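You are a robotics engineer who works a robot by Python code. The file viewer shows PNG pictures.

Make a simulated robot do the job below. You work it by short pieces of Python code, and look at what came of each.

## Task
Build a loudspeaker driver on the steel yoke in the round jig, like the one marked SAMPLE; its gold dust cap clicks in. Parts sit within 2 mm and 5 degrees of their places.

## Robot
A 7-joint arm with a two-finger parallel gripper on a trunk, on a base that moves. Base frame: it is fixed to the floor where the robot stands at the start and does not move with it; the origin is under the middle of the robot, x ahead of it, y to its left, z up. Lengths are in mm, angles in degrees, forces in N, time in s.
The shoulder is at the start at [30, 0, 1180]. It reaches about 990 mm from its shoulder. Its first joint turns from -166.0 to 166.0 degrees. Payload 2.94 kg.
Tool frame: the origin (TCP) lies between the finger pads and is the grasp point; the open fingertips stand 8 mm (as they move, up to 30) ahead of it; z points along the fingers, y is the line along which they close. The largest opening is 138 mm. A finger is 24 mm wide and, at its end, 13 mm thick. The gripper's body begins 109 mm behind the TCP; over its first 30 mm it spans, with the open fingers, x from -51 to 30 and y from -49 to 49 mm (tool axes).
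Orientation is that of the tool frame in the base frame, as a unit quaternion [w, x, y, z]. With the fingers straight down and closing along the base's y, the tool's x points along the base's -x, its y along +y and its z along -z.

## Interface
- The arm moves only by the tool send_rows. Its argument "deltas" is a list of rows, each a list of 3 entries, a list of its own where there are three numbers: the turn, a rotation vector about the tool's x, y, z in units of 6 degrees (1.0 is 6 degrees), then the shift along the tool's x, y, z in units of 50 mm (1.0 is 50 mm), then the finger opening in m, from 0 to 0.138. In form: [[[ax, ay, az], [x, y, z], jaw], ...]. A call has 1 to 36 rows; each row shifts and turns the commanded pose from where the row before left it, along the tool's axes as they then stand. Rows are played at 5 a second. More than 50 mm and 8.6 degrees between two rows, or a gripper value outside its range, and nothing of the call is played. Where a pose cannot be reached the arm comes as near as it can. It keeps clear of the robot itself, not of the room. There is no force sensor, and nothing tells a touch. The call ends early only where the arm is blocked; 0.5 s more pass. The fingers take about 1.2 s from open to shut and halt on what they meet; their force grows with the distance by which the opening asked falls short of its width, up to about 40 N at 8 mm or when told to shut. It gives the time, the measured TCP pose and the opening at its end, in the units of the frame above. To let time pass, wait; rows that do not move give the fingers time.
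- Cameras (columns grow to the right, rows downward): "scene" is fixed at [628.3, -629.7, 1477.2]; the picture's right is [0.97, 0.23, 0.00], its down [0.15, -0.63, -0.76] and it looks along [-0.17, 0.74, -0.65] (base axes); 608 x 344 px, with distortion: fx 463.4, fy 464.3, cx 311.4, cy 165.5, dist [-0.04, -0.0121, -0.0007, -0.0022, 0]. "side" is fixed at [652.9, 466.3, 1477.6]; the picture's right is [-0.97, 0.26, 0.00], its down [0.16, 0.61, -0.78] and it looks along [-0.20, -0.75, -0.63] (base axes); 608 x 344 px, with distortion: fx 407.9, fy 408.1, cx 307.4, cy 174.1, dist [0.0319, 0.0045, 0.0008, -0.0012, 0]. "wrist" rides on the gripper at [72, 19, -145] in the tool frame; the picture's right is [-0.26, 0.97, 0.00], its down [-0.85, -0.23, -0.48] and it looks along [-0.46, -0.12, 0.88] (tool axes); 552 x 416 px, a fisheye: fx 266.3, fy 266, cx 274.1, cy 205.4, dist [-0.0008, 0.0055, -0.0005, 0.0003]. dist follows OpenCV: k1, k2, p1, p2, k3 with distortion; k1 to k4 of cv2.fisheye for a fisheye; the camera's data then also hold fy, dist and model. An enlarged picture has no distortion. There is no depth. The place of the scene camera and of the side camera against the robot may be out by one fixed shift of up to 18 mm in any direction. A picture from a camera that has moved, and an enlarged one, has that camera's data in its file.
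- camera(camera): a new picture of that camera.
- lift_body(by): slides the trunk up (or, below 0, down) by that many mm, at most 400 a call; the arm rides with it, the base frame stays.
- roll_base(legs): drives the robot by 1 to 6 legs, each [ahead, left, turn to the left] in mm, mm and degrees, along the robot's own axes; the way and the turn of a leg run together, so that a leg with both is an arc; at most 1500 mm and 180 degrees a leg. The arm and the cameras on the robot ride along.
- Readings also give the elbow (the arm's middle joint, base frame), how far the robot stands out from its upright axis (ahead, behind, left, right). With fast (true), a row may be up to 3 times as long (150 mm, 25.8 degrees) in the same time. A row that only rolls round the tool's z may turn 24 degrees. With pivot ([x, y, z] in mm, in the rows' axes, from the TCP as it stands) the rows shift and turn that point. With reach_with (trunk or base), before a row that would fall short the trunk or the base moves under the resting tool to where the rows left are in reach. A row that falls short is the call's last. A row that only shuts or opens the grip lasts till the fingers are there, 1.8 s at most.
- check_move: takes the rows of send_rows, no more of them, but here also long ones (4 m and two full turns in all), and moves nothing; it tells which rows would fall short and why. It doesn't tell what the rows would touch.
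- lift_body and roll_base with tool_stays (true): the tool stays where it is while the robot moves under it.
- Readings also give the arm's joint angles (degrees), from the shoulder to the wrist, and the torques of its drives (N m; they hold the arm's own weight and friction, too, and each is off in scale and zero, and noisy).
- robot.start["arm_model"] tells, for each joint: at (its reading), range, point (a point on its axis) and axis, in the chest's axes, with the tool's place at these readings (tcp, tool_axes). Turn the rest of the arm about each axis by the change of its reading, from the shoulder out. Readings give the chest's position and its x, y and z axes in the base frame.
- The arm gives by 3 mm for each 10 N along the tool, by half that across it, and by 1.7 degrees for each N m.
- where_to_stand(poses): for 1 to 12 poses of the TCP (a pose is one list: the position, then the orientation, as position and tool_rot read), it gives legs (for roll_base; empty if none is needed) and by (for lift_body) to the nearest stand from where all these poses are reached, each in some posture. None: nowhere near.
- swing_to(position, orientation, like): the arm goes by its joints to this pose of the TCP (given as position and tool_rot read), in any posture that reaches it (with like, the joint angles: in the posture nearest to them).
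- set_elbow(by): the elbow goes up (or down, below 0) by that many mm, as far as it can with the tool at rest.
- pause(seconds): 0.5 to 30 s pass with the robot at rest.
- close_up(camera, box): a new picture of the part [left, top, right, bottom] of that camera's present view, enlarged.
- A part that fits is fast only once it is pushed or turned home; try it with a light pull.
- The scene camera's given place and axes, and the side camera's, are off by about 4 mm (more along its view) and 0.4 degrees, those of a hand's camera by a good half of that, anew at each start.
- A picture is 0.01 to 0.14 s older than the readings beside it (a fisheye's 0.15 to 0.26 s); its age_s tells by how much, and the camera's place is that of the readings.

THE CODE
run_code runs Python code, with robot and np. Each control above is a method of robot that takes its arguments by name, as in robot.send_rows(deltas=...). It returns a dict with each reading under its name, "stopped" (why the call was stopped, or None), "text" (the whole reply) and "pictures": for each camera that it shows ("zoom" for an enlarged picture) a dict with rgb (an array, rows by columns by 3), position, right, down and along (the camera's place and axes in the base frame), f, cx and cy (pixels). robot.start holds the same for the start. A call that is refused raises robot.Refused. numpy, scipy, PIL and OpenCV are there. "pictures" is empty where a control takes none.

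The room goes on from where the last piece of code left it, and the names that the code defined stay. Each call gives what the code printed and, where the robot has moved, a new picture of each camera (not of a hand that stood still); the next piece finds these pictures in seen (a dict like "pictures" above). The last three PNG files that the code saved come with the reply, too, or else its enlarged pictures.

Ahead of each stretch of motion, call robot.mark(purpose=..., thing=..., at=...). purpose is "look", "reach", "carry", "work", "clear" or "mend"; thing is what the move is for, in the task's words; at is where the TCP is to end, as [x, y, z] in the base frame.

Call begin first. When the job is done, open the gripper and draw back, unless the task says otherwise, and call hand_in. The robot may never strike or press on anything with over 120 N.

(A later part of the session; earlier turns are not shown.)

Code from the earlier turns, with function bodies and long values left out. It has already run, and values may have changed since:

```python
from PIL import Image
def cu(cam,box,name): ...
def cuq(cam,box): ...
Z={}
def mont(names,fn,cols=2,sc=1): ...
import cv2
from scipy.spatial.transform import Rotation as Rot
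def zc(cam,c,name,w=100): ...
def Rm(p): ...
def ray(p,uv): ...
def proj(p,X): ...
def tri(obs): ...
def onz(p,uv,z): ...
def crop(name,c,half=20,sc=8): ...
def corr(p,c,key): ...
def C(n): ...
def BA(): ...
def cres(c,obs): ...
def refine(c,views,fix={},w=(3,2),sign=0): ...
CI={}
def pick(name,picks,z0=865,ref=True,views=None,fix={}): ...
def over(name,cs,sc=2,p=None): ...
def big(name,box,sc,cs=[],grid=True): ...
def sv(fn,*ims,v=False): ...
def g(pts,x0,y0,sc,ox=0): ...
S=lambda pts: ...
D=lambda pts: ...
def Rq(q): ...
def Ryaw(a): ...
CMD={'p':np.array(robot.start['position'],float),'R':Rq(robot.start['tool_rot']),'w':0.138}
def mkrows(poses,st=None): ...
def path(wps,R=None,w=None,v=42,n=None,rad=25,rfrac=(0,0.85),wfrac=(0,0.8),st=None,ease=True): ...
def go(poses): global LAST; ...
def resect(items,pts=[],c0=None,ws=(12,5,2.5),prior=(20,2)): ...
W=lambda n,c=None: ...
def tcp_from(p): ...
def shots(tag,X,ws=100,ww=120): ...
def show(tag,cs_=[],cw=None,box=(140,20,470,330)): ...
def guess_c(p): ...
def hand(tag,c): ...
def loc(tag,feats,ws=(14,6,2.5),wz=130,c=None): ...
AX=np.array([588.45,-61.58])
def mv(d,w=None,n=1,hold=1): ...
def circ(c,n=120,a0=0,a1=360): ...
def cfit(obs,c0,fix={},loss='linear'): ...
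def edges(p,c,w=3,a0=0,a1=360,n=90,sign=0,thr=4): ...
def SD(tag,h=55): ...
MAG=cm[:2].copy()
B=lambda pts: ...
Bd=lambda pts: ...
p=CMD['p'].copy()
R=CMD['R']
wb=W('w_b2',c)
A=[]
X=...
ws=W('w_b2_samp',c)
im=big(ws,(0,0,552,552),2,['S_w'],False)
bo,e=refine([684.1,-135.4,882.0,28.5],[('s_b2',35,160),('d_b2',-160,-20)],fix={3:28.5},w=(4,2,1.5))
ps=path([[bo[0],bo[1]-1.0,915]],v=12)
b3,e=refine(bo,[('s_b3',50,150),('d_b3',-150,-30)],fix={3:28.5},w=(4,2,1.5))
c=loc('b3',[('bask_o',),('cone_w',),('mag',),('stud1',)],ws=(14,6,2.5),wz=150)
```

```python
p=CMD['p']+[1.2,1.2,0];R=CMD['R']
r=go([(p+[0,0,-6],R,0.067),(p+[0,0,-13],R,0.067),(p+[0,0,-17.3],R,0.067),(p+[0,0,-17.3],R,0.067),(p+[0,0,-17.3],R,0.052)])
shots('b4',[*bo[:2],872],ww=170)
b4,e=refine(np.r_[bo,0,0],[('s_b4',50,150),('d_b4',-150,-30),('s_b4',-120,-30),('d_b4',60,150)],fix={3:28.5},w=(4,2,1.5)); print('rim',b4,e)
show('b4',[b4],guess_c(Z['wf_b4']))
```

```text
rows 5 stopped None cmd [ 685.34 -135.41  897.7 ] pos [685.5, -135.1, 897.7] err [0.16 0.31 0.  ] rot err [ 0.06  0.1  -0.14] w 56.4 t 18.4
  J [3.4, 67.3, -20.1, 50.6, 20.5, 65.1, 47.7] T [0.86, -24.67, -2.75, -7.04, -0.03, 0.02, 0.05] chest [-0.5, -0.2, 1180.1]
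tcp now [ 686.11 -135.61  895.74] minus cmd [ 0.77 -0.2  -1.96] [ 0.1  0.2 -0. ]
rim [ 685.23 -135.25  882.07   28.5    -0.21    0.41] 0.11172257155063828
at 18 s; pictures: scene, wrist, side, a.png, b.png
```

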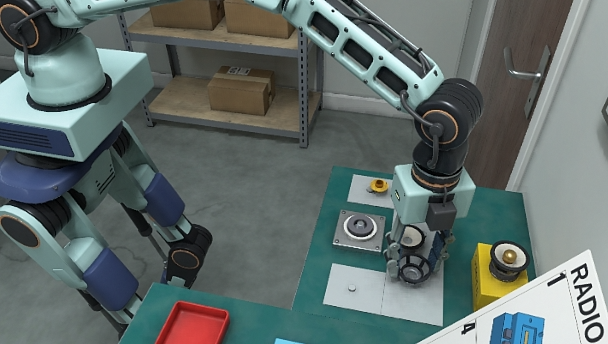

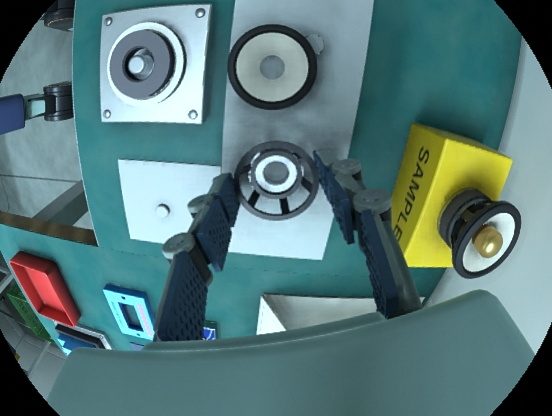

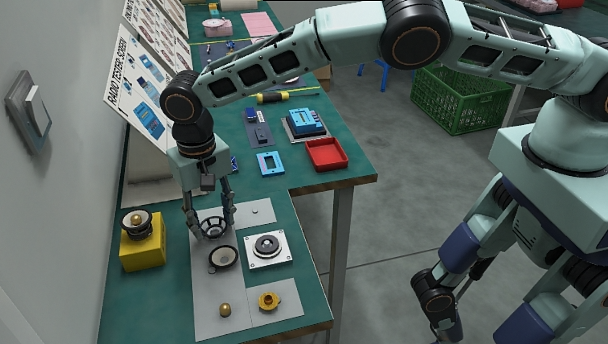

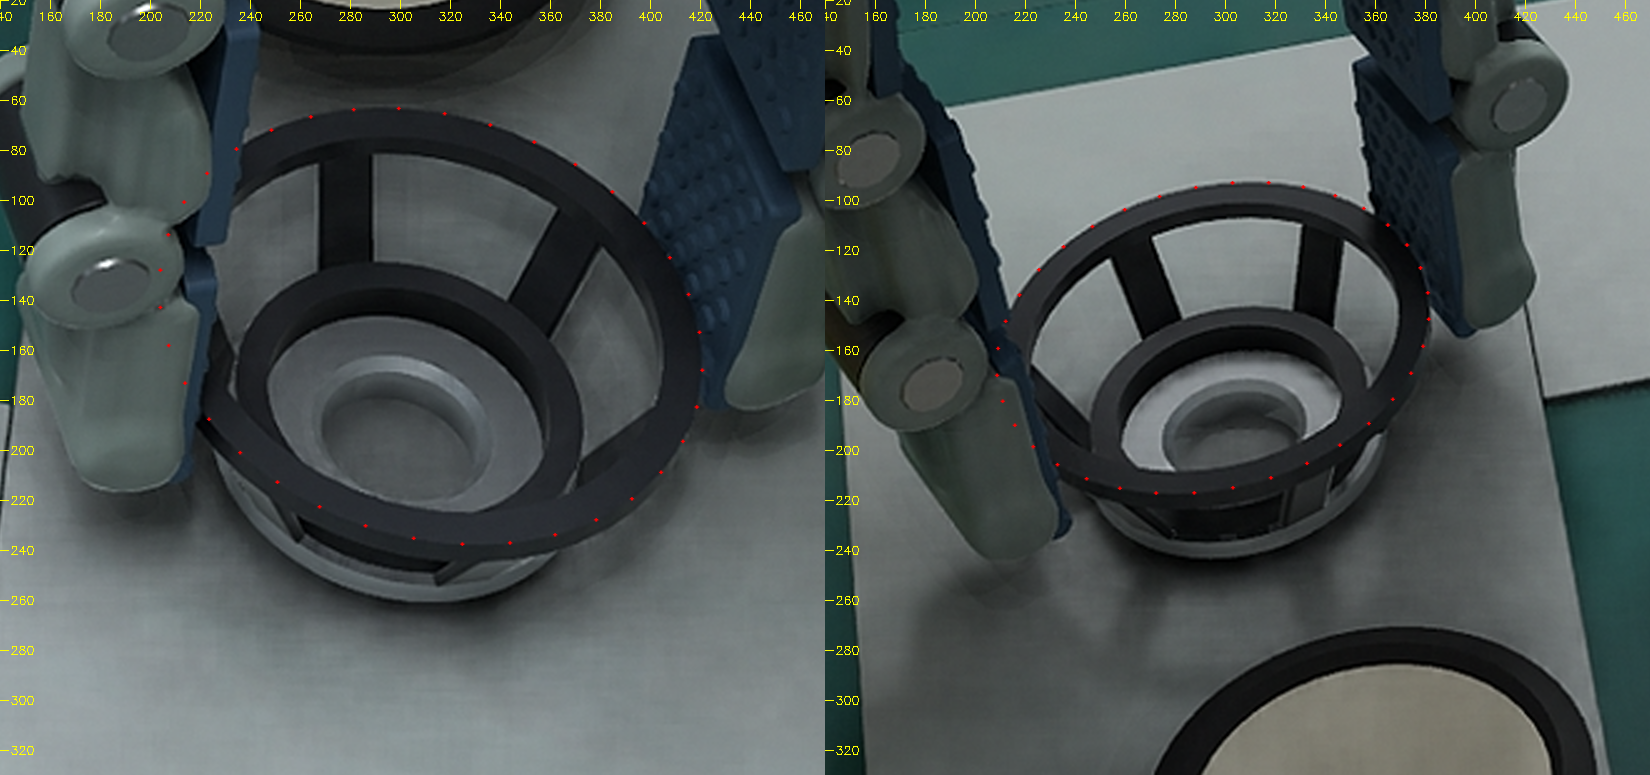

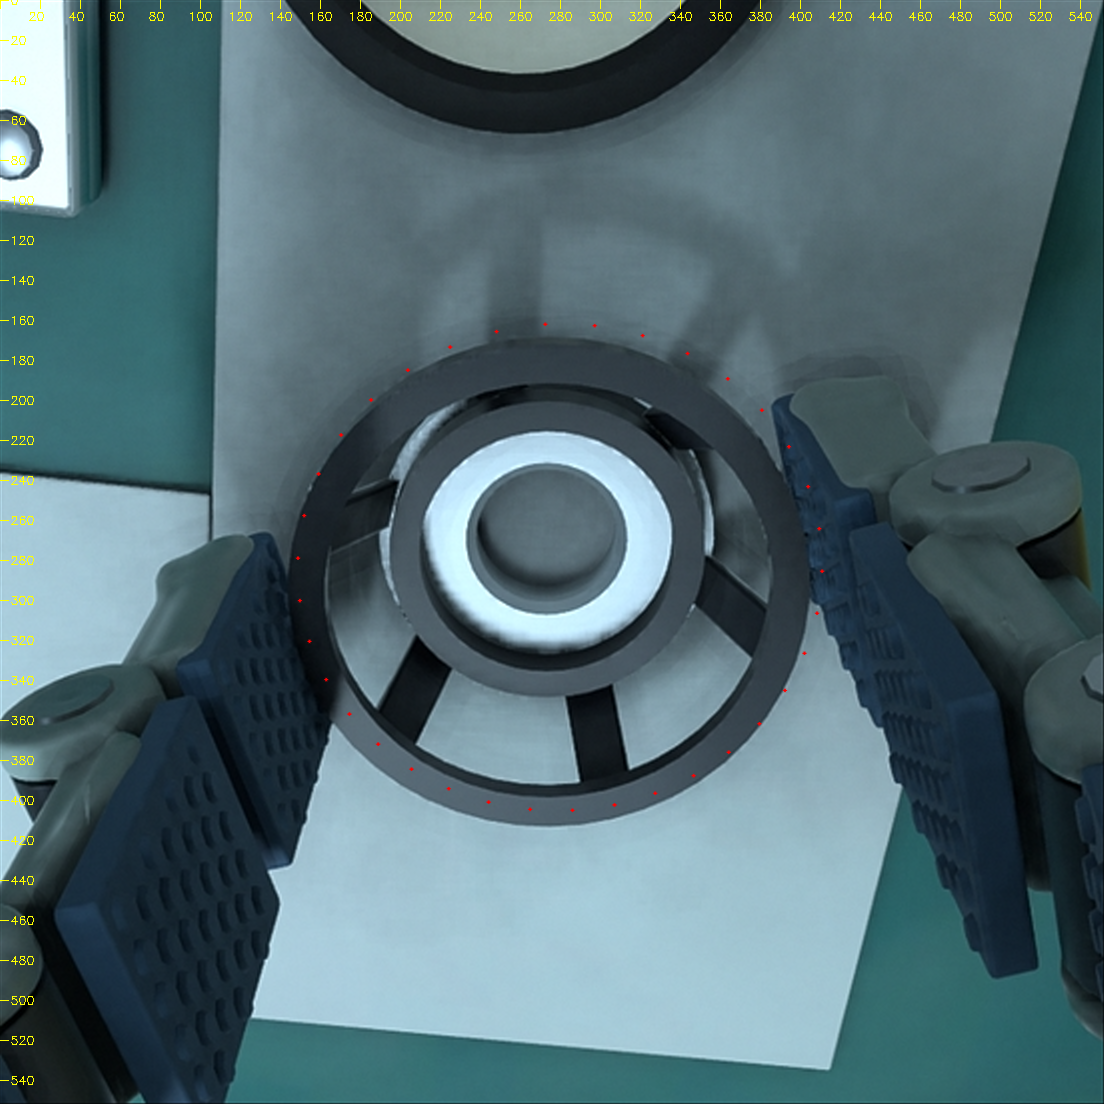

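```python
robot.mark(purpose='carry',thing='basket onto the magnet ring',at=[588.4,-61.6,919])
ps=path([[685.3,-135.4,948],[588.4,-61.6,948],[588.4,-61.6,928]],Ryaw(-90),v=24,rad=22,rfrac=(0.2,0.8))
r=go(ps+[ps[-1]]*2)
shots('b5',[*AX,900],ww=170)
def rimfit(tag,c0,w=(7,4,2,1.5),tilt=True):
    c0=np.array(c0,float)[:4]
    c1,e=refine(c0,[('s_'+tag,35,145),('d_'+tag,-145,-35)],fix={3:28.5},w=w)
    c2,e2=refine(np.r_[c1,0,0],SD(tag),fix={3:28.5},w=(2,1.5))
    print('rim flat',c1,round(e,2),'tilt fit',c2,round(e2,2),'off magnet',c2[:2]-MAG); return c2
b5=rimfit('b5',np.r_[CMD['p']+[-0.3,0.5,-15.65],28.5])
show('b5',[b5],guess_c(Z['wf_b5']))
```

```text
rows 12 stopped None cmd [588.4 -61.6 928. ] pos [587.9, -60.8, 928.7] err [-0.5  0.8  0.7] rot err [-0.08  0.08 -0.16] w 56.4 t 20.9
  J [-10.4, 47.9, -24.9, 86.7, 23.5, 50.9, 67.9] T [1.04, -20.62, -3.52, -6.99, -0.03, 0.01, 0.03] chest [-0.6, -0.2, 1180.1]
tcp now [589.29 -59.11 927.67] minus cmd [ 0.89  2.49 -0.33] [-0.14  0.3   0.  ]
rim flat [586.5  -60.13 913.37  28.5 ] 0.06 tilt fit [586.72 -60.01 913.34  28.5   -0.24   0.58] 0.07 off magnet [-1.54  1.38]
at 21 s; pictures: scene, wrist, side, a.png, b.png
```

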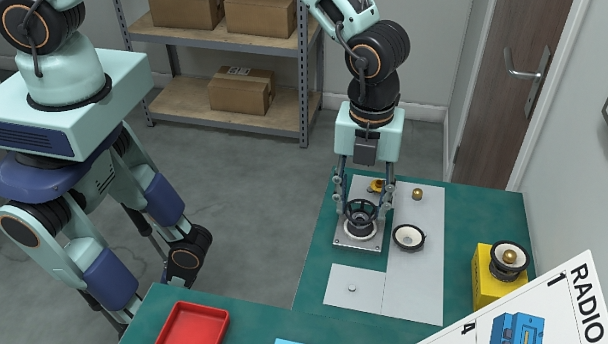

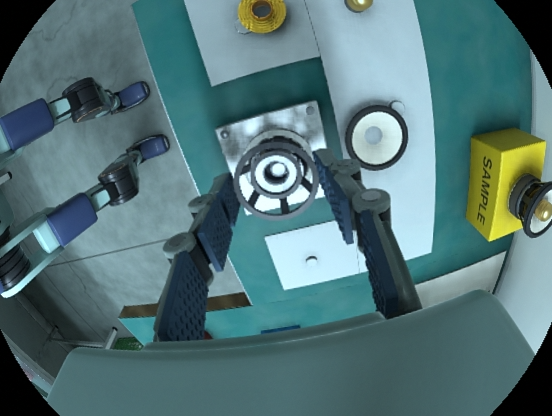

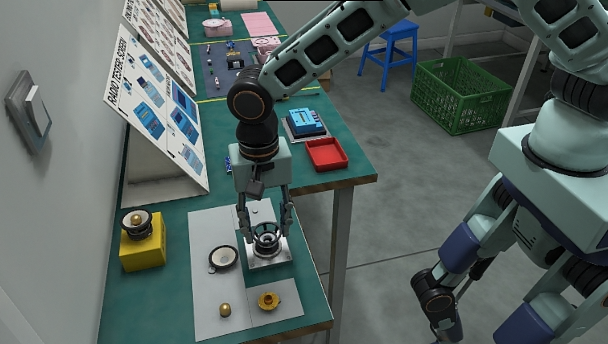

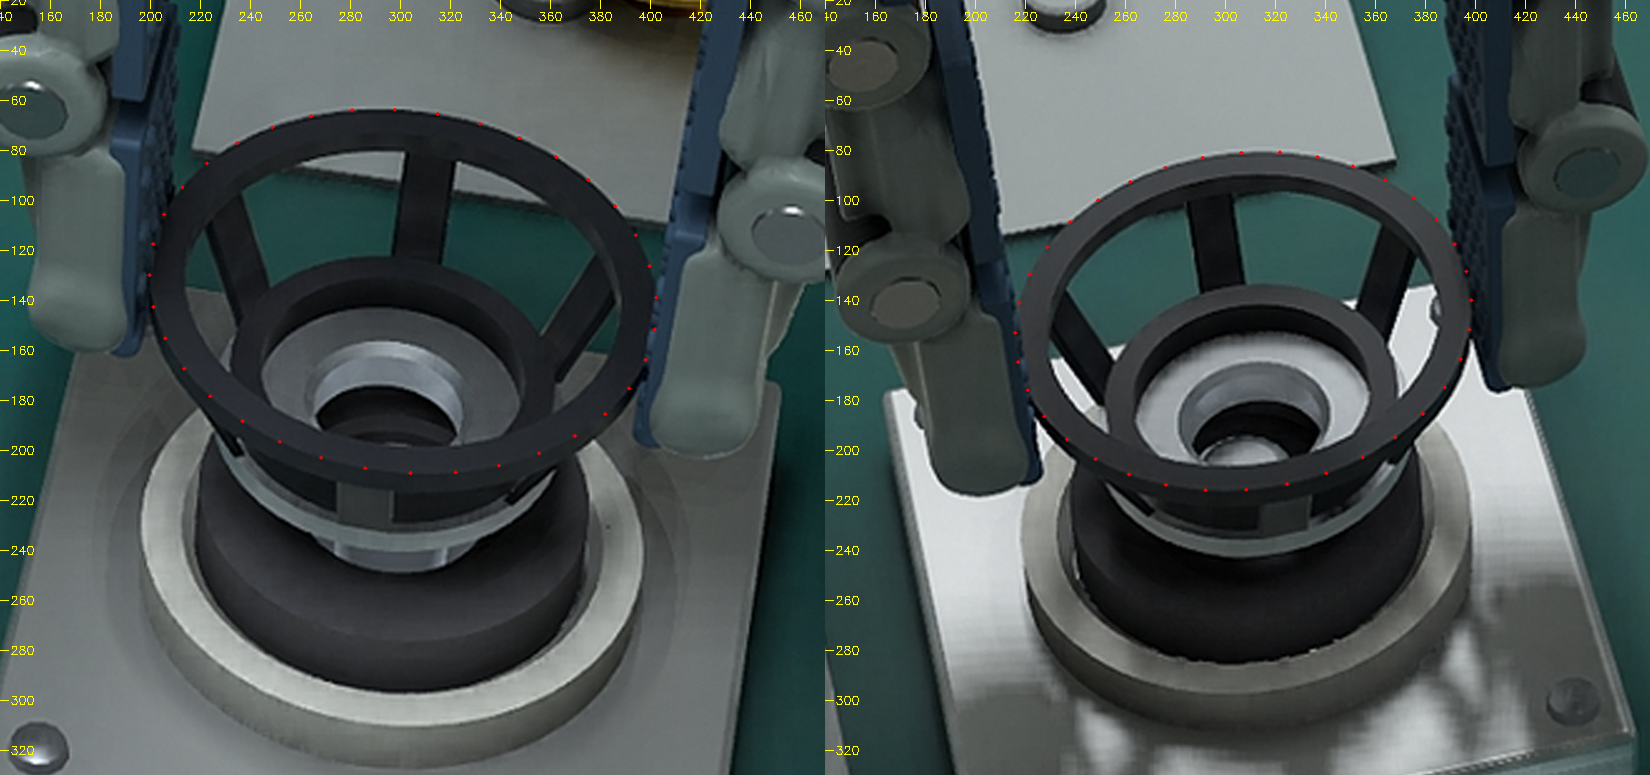

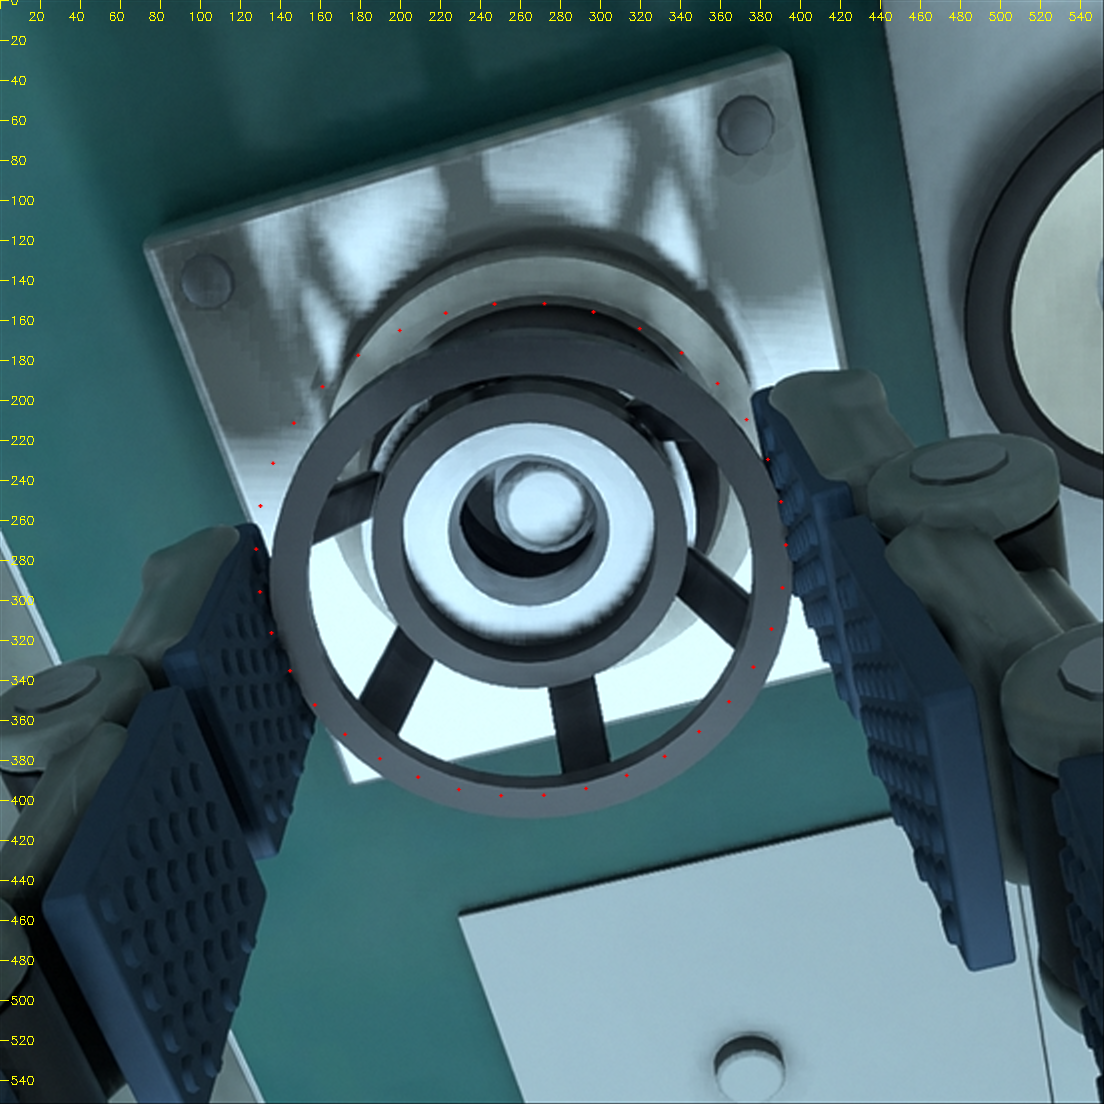

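```python
p=CMD['p']+[1.2,-0.5,0];R=CMD['R'];w=CMD['w']
r=go([(p+[0,0,-2],R,w),(p+[0,0,-6.0],R,w),(p+[0,0,-6.0],R,w),(p+[0,0,-6.0],R,w)])
shots('b6',[*AX,898],ww=170)
b6=rimfit('b6',np.r_[MAG,907.3,28.5])
show('b6',[b6],guess_c(Z['wf_b6']))
```

```text
rows 4 stopped None cmd [589.6 -62.1 922. ] pos [590.7, -61.4, 923.3] err [1.1 0.7 1.3] rot err [-0.08  0.08 -0.16] w 56.4 t 21.8
  J [-10.1, 48.7, -24.6, 86.2, 23.8, 50.5, 67.8] T [0.6, -21.08, -3.46, -6.36, 0.0, 0.04, 0.06] chest [-0.5, -0.2, 1180.1]
tcp now [590.77 -61.05 921.61] minus cmd [ 1.17  1.05 -0.39] [-0.19  0.24  0.01]
rim flat [588.65 -60.98 907.02  28.5 ] 0.1 tilt fit [588.84 -60.88 906.98  28.5   -0.22   0.55] 0.08 off magnet [0.59 0.52]
at 22 s; pictures: scene, wrist, side, a.png, b.png
```

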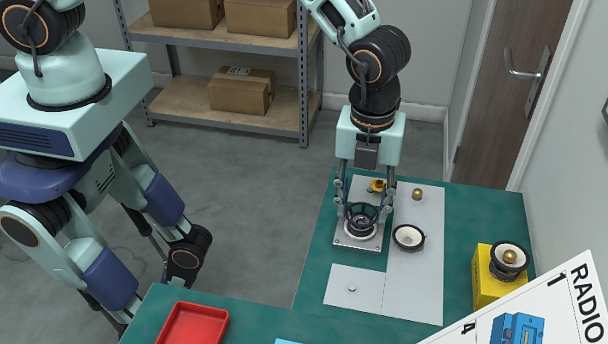

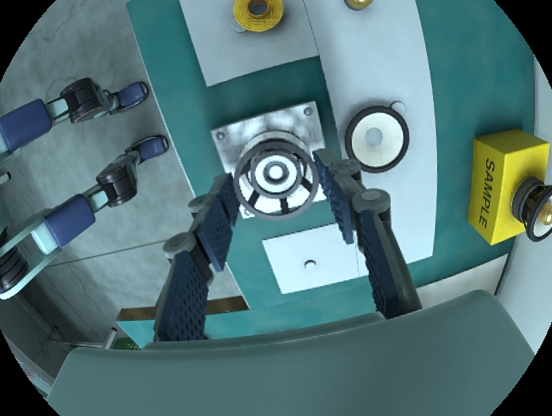

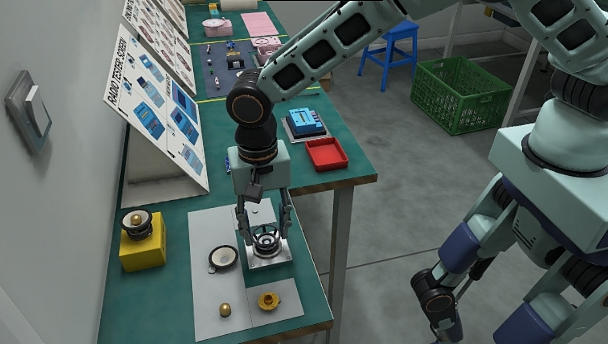

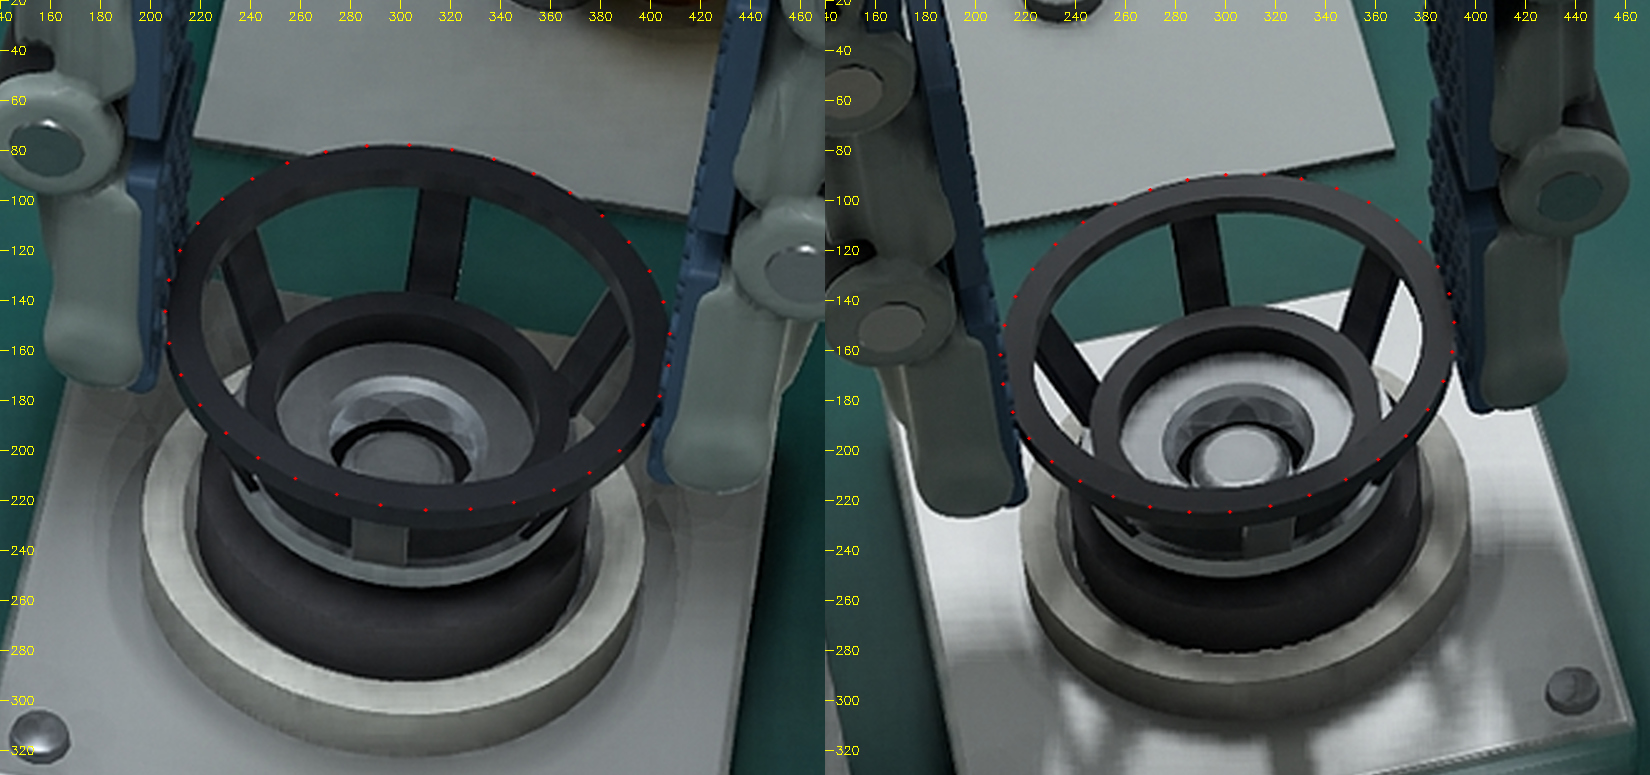

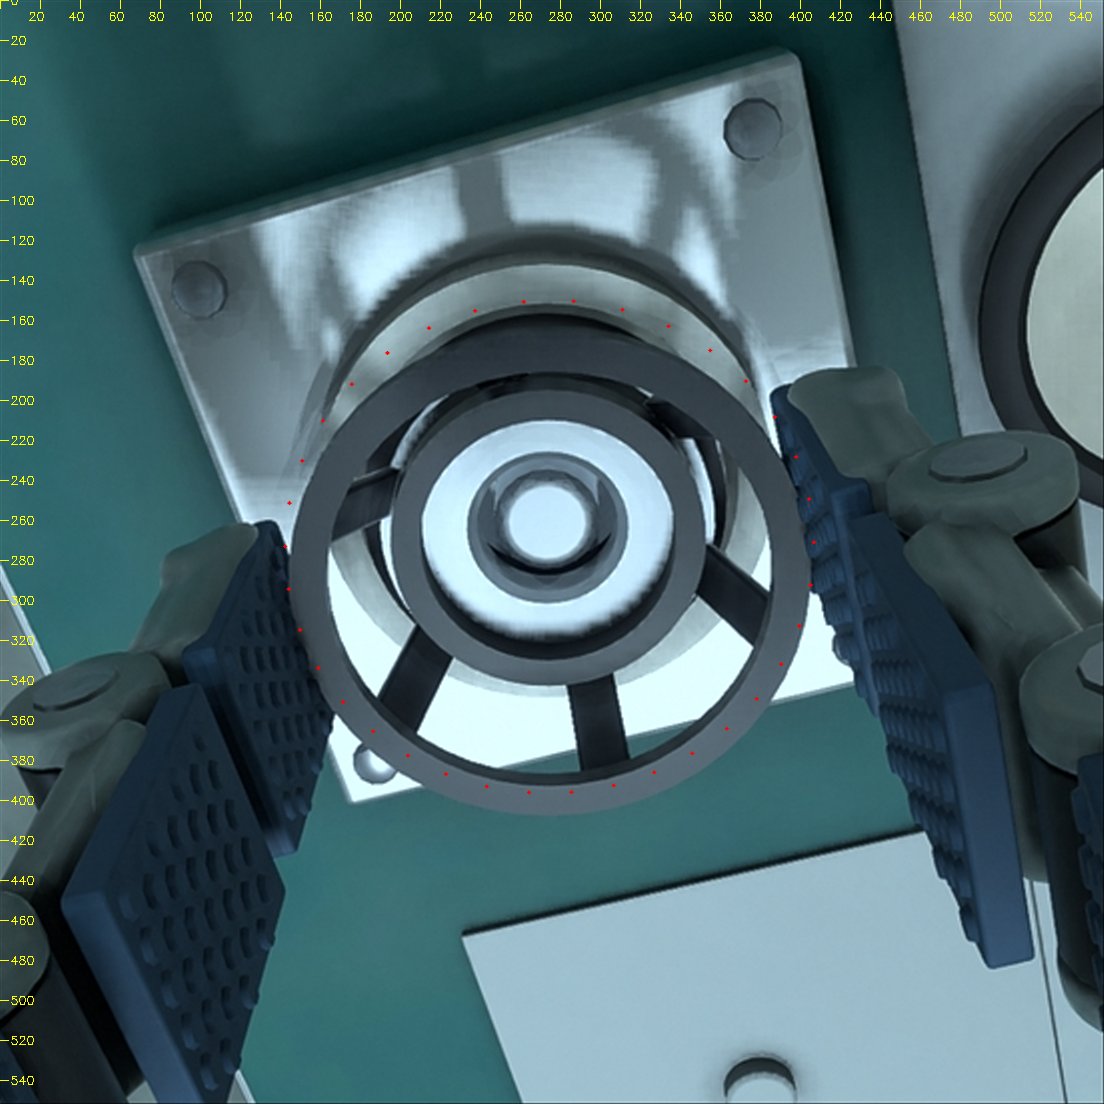

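```python
r=mv([-0.1,-0.3,-4.2],n=2,hold=1)
shots('b7',[*AX,895],ww=170)
b7=rimfit('b7',np.r_[MAG,903.3,28.5])
show('b7',[b7],guess_c(Z['wf_b7']))
```

```text
rows 3 stopped None cmd [589.5 -62.4 917.8] pos [591.8, -61.2, 918.5] err [2.3 1.2 0.7] rot err [-0.08  0.08 -0.16] w 56.4 t 22.5
  J [-9.9, 49.2, -24.4, 86.1, 23.9, 50.2, 67.6] T [0.9, -20.33, -3.16, -6.85, 0.03, 0.11, 0.01] chest [-0.5, -0.2, 1180.1]
tcp now [592.52 -61.2  918.12] minus cmd [3.02 1.2  0.32] [-0.13  0.18  0.01]
rim flat [589.01 -61.74 903.27  28.5 ] 0.12 tilt fit [589.21 -61.66 903.2   28.5   -0.22   0.56] 0.12 off magnet [ 0.96 -0.26]
at 23 s; pictures: scene, wrist, side, a.png, b.png
```

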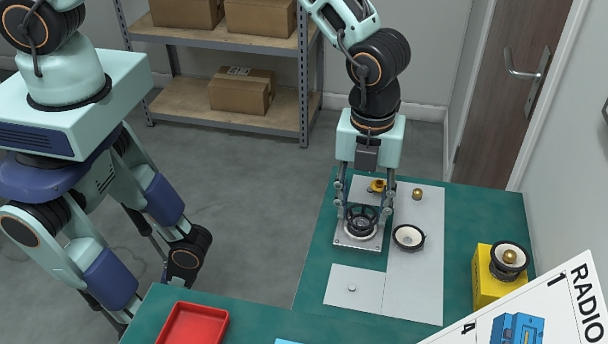

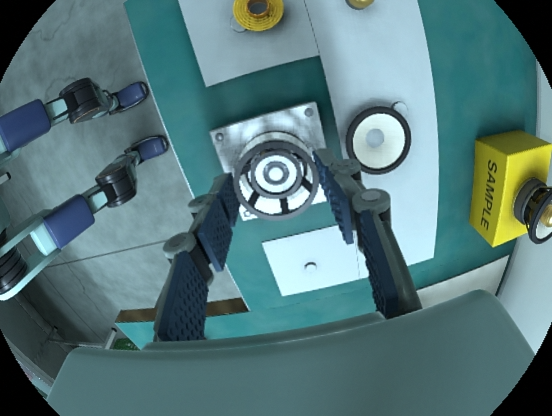

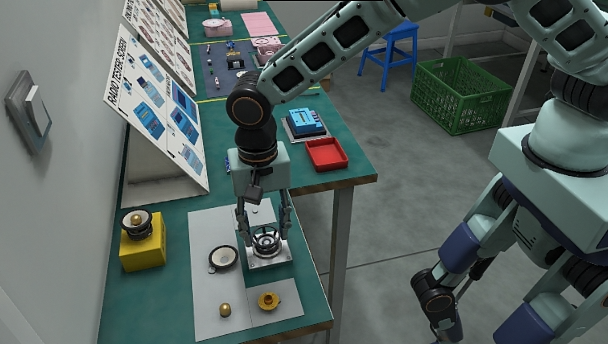

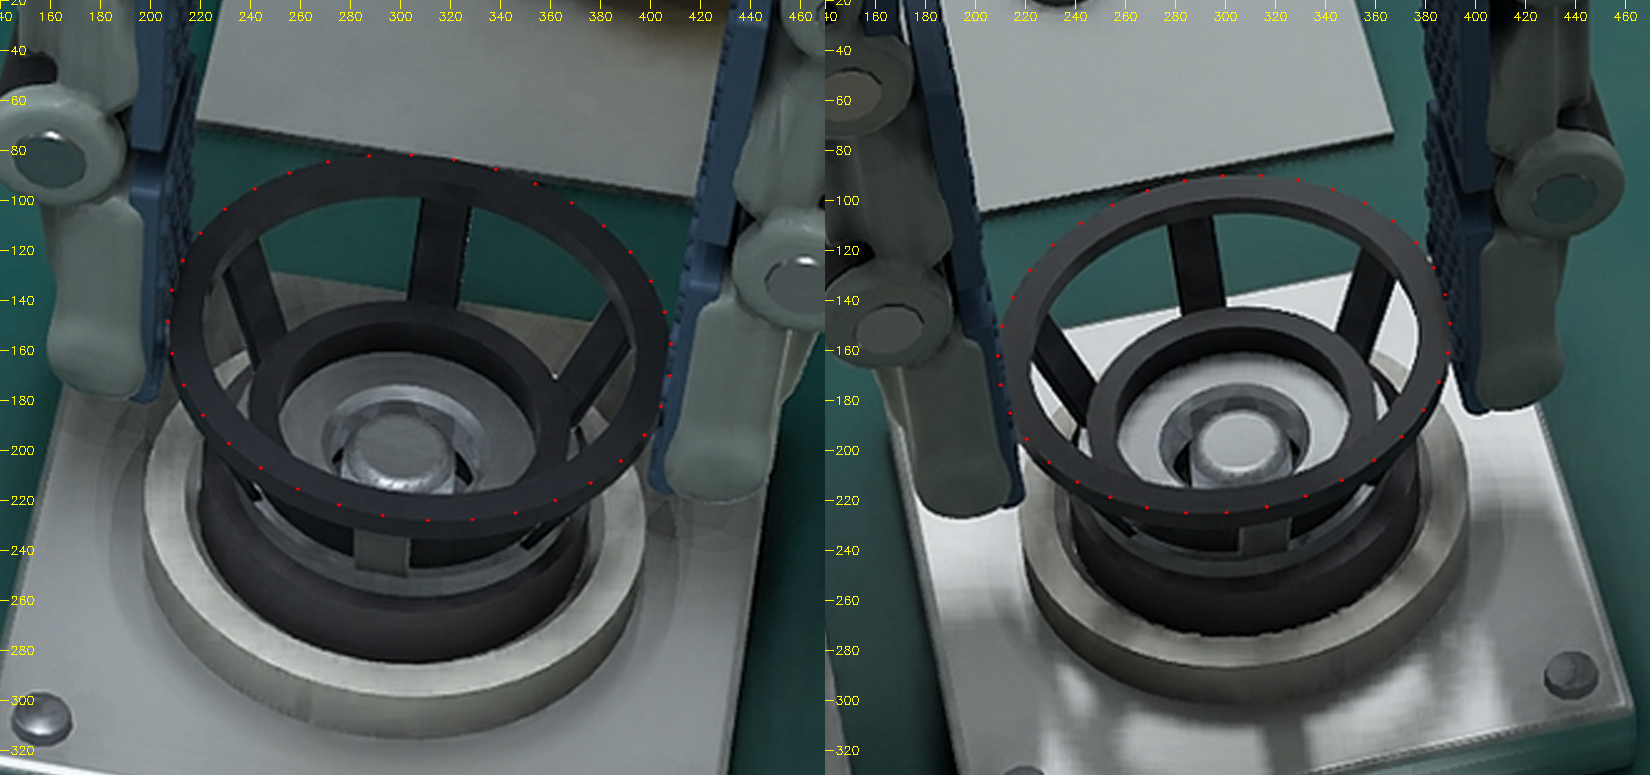

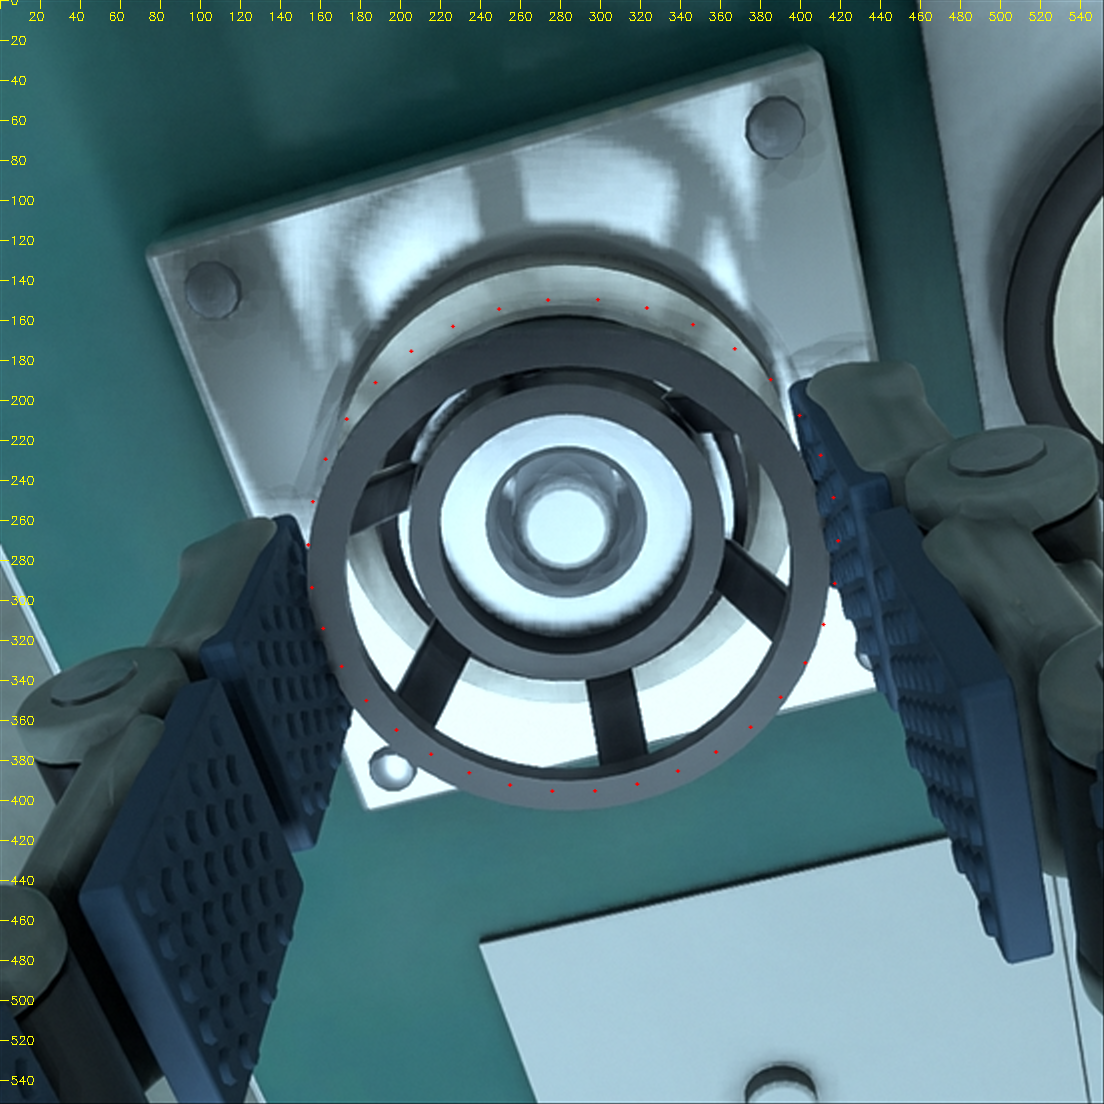

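```python
sv('a.png',big('s_b4',(120,60,260,240),5),big('s_b4',(390,40,530,220),5))
zc('wrist',(335,165),'w_fR',60);zc('wrist',(215,190),'w_fL',60)
sv('b.png',big(Z['w_fL'],(0,0,552,552),1.4),big(Z['w_fR'],(0,0,552,552),1.4))
im=robot.start['pictures']['scene']['rgb'][0:170,60:220]
Image.fromarray(im).resize((960,1020),Image.BICUBIC).save('c.png')
```

```text
at 23 s; pictures: a.png, b.png, c.png
```

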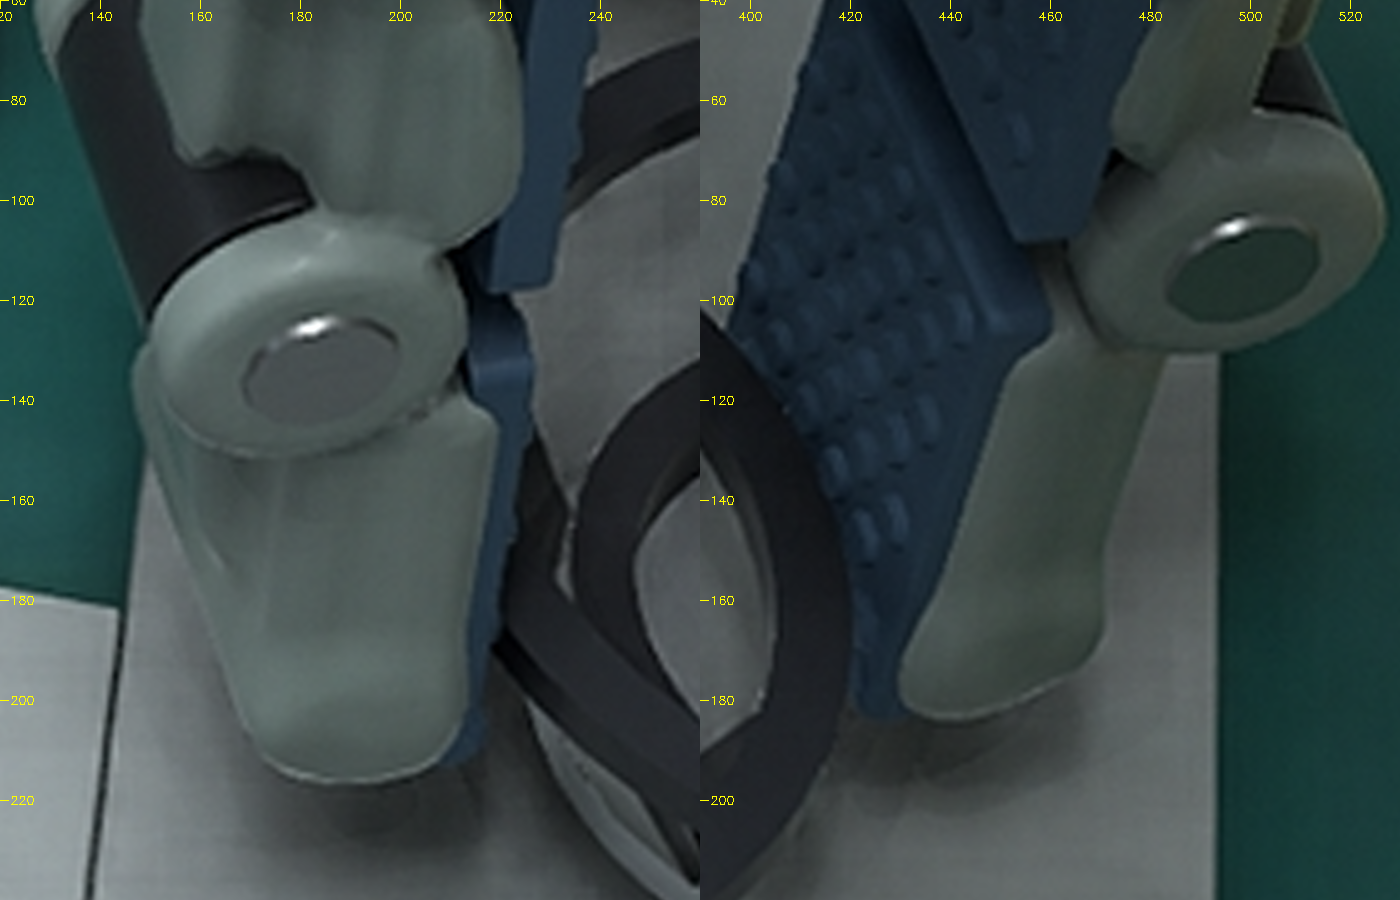

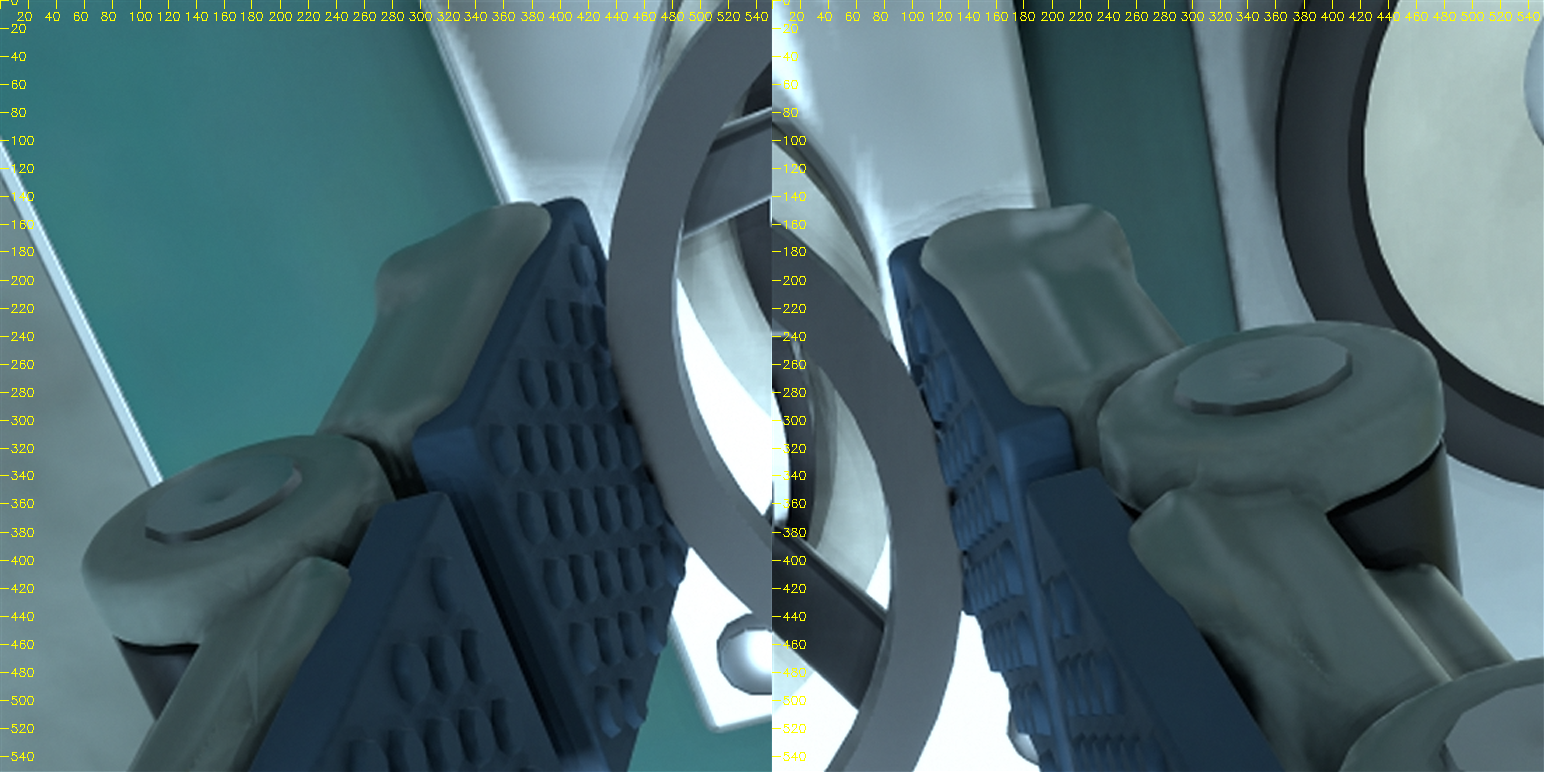

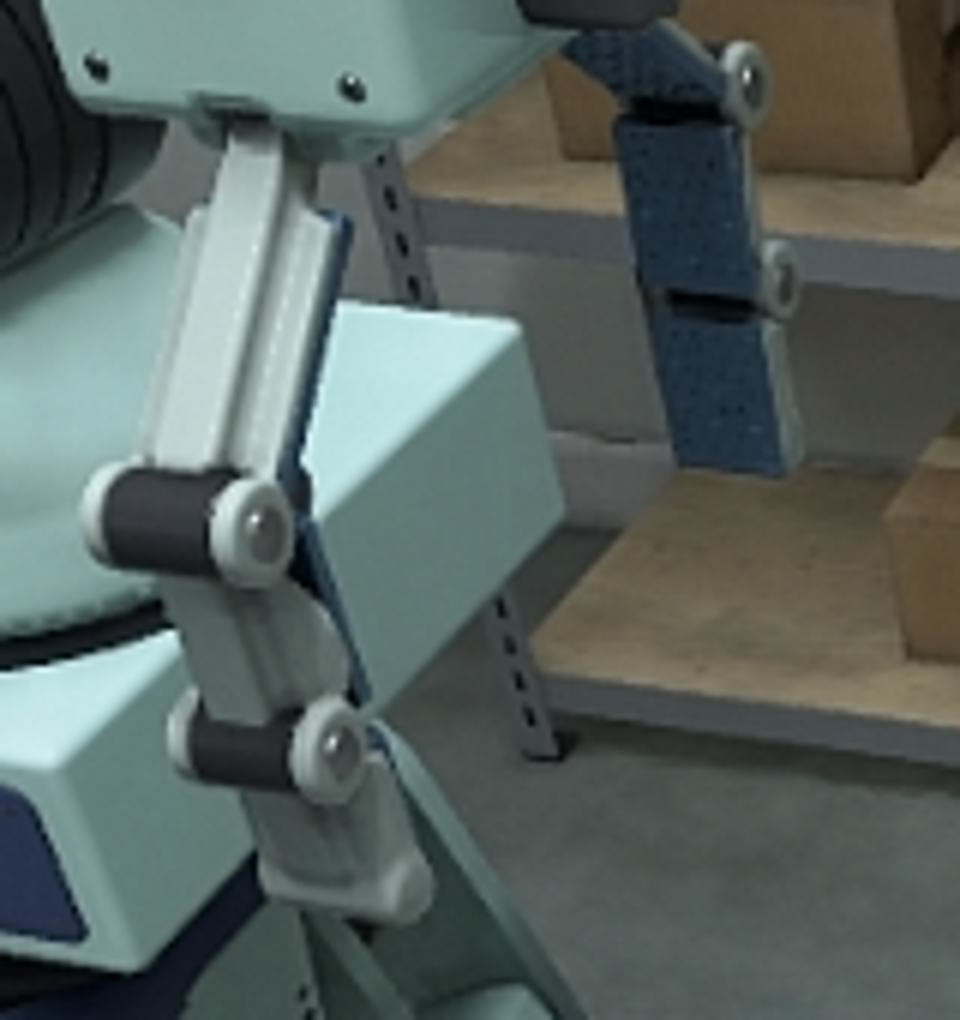

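```python
cen=np.array([685.2,-135.25]); cl=np.array([np.cos(np.radians(22)),np.sin(np.radians(22))])
for uv in((470.6,164),(146.6,133)):
    X=onz(C('s_b4'),uv,880); o,d=ray(C('s_b4'),uv); n=np.array([d[1],-d[0]]); n/=np.linalg.norm(n)
    s=(X[:2]-cen)@n; a=np.arccos(abs(n@cl)); print('support',round(s,1),'angle',np.degrees(a).round(1),'sharp box',((28.2+13)*np.cos(a)+12*np.sin(a)).round(1),'-> at opening 16:',(abs(s)-20.2*np.cos(a)).round(1))
bi,e=refine([589.2,-61.66,903.2,24.5],[('s_b7',-140,-40),('d_b7',40,140)],fix={2:903.2},w=(2,1.5)); print('rim inner',bi,e)
# spoke inner face: top and bottom corners, triangulated from scene and wrist is hard; use the +y spoke (90 deg) in the scene view
for v in(78+20,118+20):
    pass
for uv in g([(445,198),(435,300)],140,20,2.5):
    o,d=ray(C('s_b7'),uv); print([ (z,round(float(np.hypot(*(onz(C('s_b7'),uv,z)[:2]-bi[:2]))),1)) for z in(884,886,888,890,898,900.5)])
print(tri([(C('s_bask'),(287.5/1,137)),(C('s_bask'),(287.5,137.01))])[1])
for nm,c0 in(('seat_o',[589.0,-61.7,889.2,18.5]),('seat_i',[589.0,-61.7,889.2,15.0]),('hole',[589.0,-61.7,884,9.7])):
    cc,e=refine(c0,[('s_b7',20,160),('d_b7',-160,-20)],w=(3,2,1.5)); print(nm,cc,e); CI['B'+nm]=cc
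sv('a.png',big('s_b7',(190,70,430,280),3.3,['Bseat_o','Bseat_i','Bhole',bi]),big('d_b7',(190,70,430,280),3.3,['Bseat_o','Bseat_i','Bhole',bi]))
```

```text
support 39.7 angle 33.5 sharp box 41.0 -> at opening 16: 22.9
support -43.1 angle 23.8 sharp box 42.5 -> at opening 16: 24.6
rim inner [589.39 -61.55 903.2   24.54] 0.14076201131820687
[(884, 40.9), (886, 38.9), (888, 36.9), (890, 34.9), (898, 26.9), (900.5, 24.4)]
[(884, 23.9), (886, 21.9), (888, 20.0), (890, 18.0), (898, 10.3), (900.5, 7.9)]
[0.0, 0.0]
seat_o [588.99 -61.76 889.17  18.5 ] 0.1400472244294799
seat_i [589.02 -61.76 889.2   14.95] 0.12538574047725887
hole [588.99 -61.74 884.15   9.71] 0.11607474865904722
at 23 s; pictures: a.png
```

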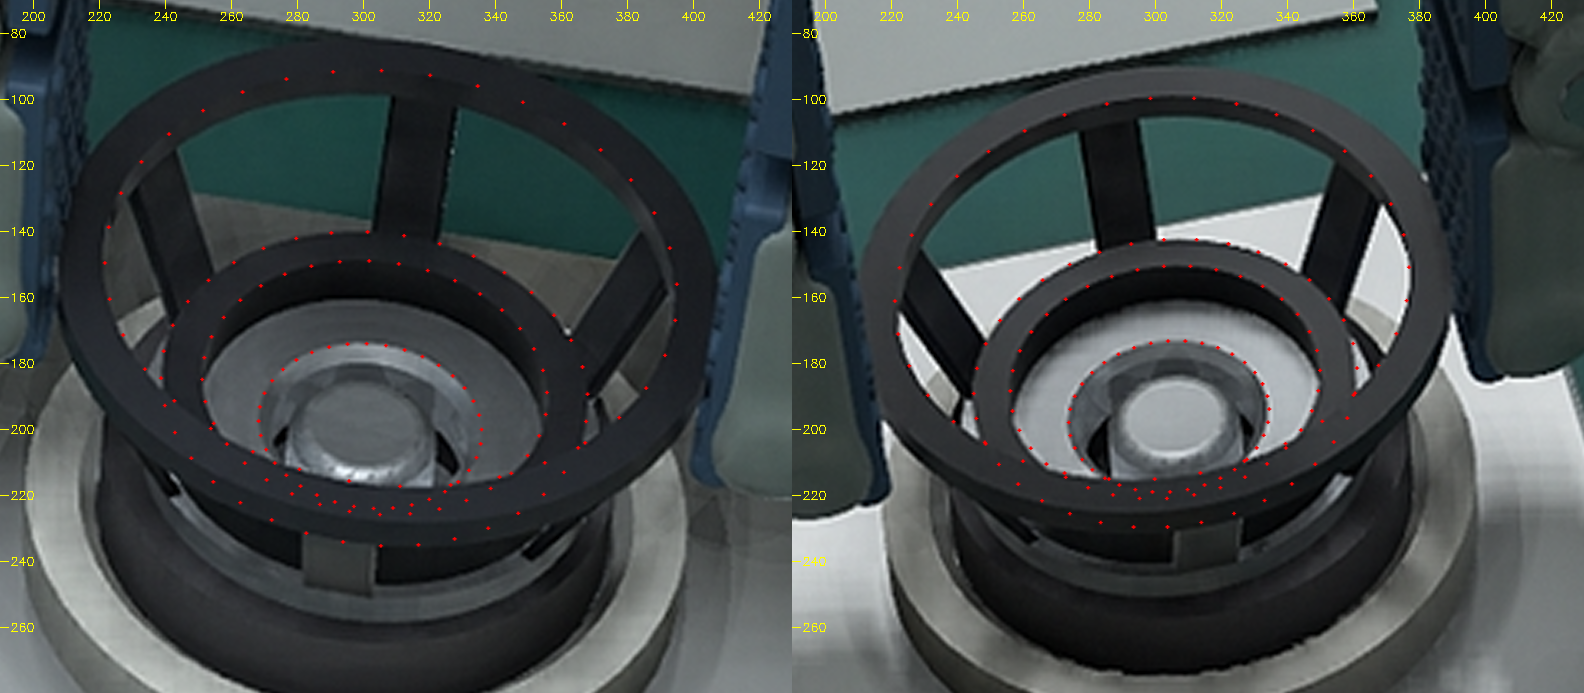

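```python
BETA=40
Rt=Rot.from_euler('x',BETA,degrees=True)*Ryaw(-90)
p=CMD['p'].copy();R=CMD['R']
rel=[(p,R,0.066),(p+[0,0,8],R,0.066),(p+[0,0,22],R,0.066)]
st={'p':p+[0,0,22],'R':R,'w':0.066}
corner=Rt.apply([-12,0,25.0]); print(corner)
hov=np.array([608.2,57.5,885])-corner
ps=path([[589.5,-62.4,962],[607,45,955],hov],Rt,0.026,v=24,rad=30,rfrac=(0.1,0.85),wfrac=(0.15,0.8),st=st)
print(len(ps)); 
for a,b,w in ps: print(a,(a+b.apply([-12,0,25])),round(w,4))
more=[(hov+[0,0,-13],Rt,0.02),(hov+[0,0,50],Rt,0.02),(np.array([588.5,-62.5,935])-corner,Rt,0.02),(np.array([588.5,-62.5,896])-corner,Rt,0.02)]
print(robot.check_move(deltas=mkrows(rel+ps+more))['text'])
```

```text
[  0.     6.88 -26.86]
9
[589.5  -62.4  949.62] [589.5  -74.14 924.49] 0.066
[591.15 -52.27 959.39] [591.15 -61.35 933.19] 0.0616
[594.38 -32.48 960.05] [594.38 -38.81 933.05] 0.0547
[598.02 -10.13 958.59] [598.02 -13.64 931.09] 0.0479
[601.8   13.06 957.08] [601.8   12.41 929.36] 0.041
[605.35  34.76 952.21] [605.35  36.97 924.56] 0.0342
[607.45  47.06 937.24] [607.45  52.12 909.97] 0.0274
[607.93  49.35 921.59] [607.93  56.23 894.73] 0.026
[608.2   50.62 911.86] [608.2  57.5 885. ] 0.026
every row is in reach
at 23 s; pictures: scene, wrist, side
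```

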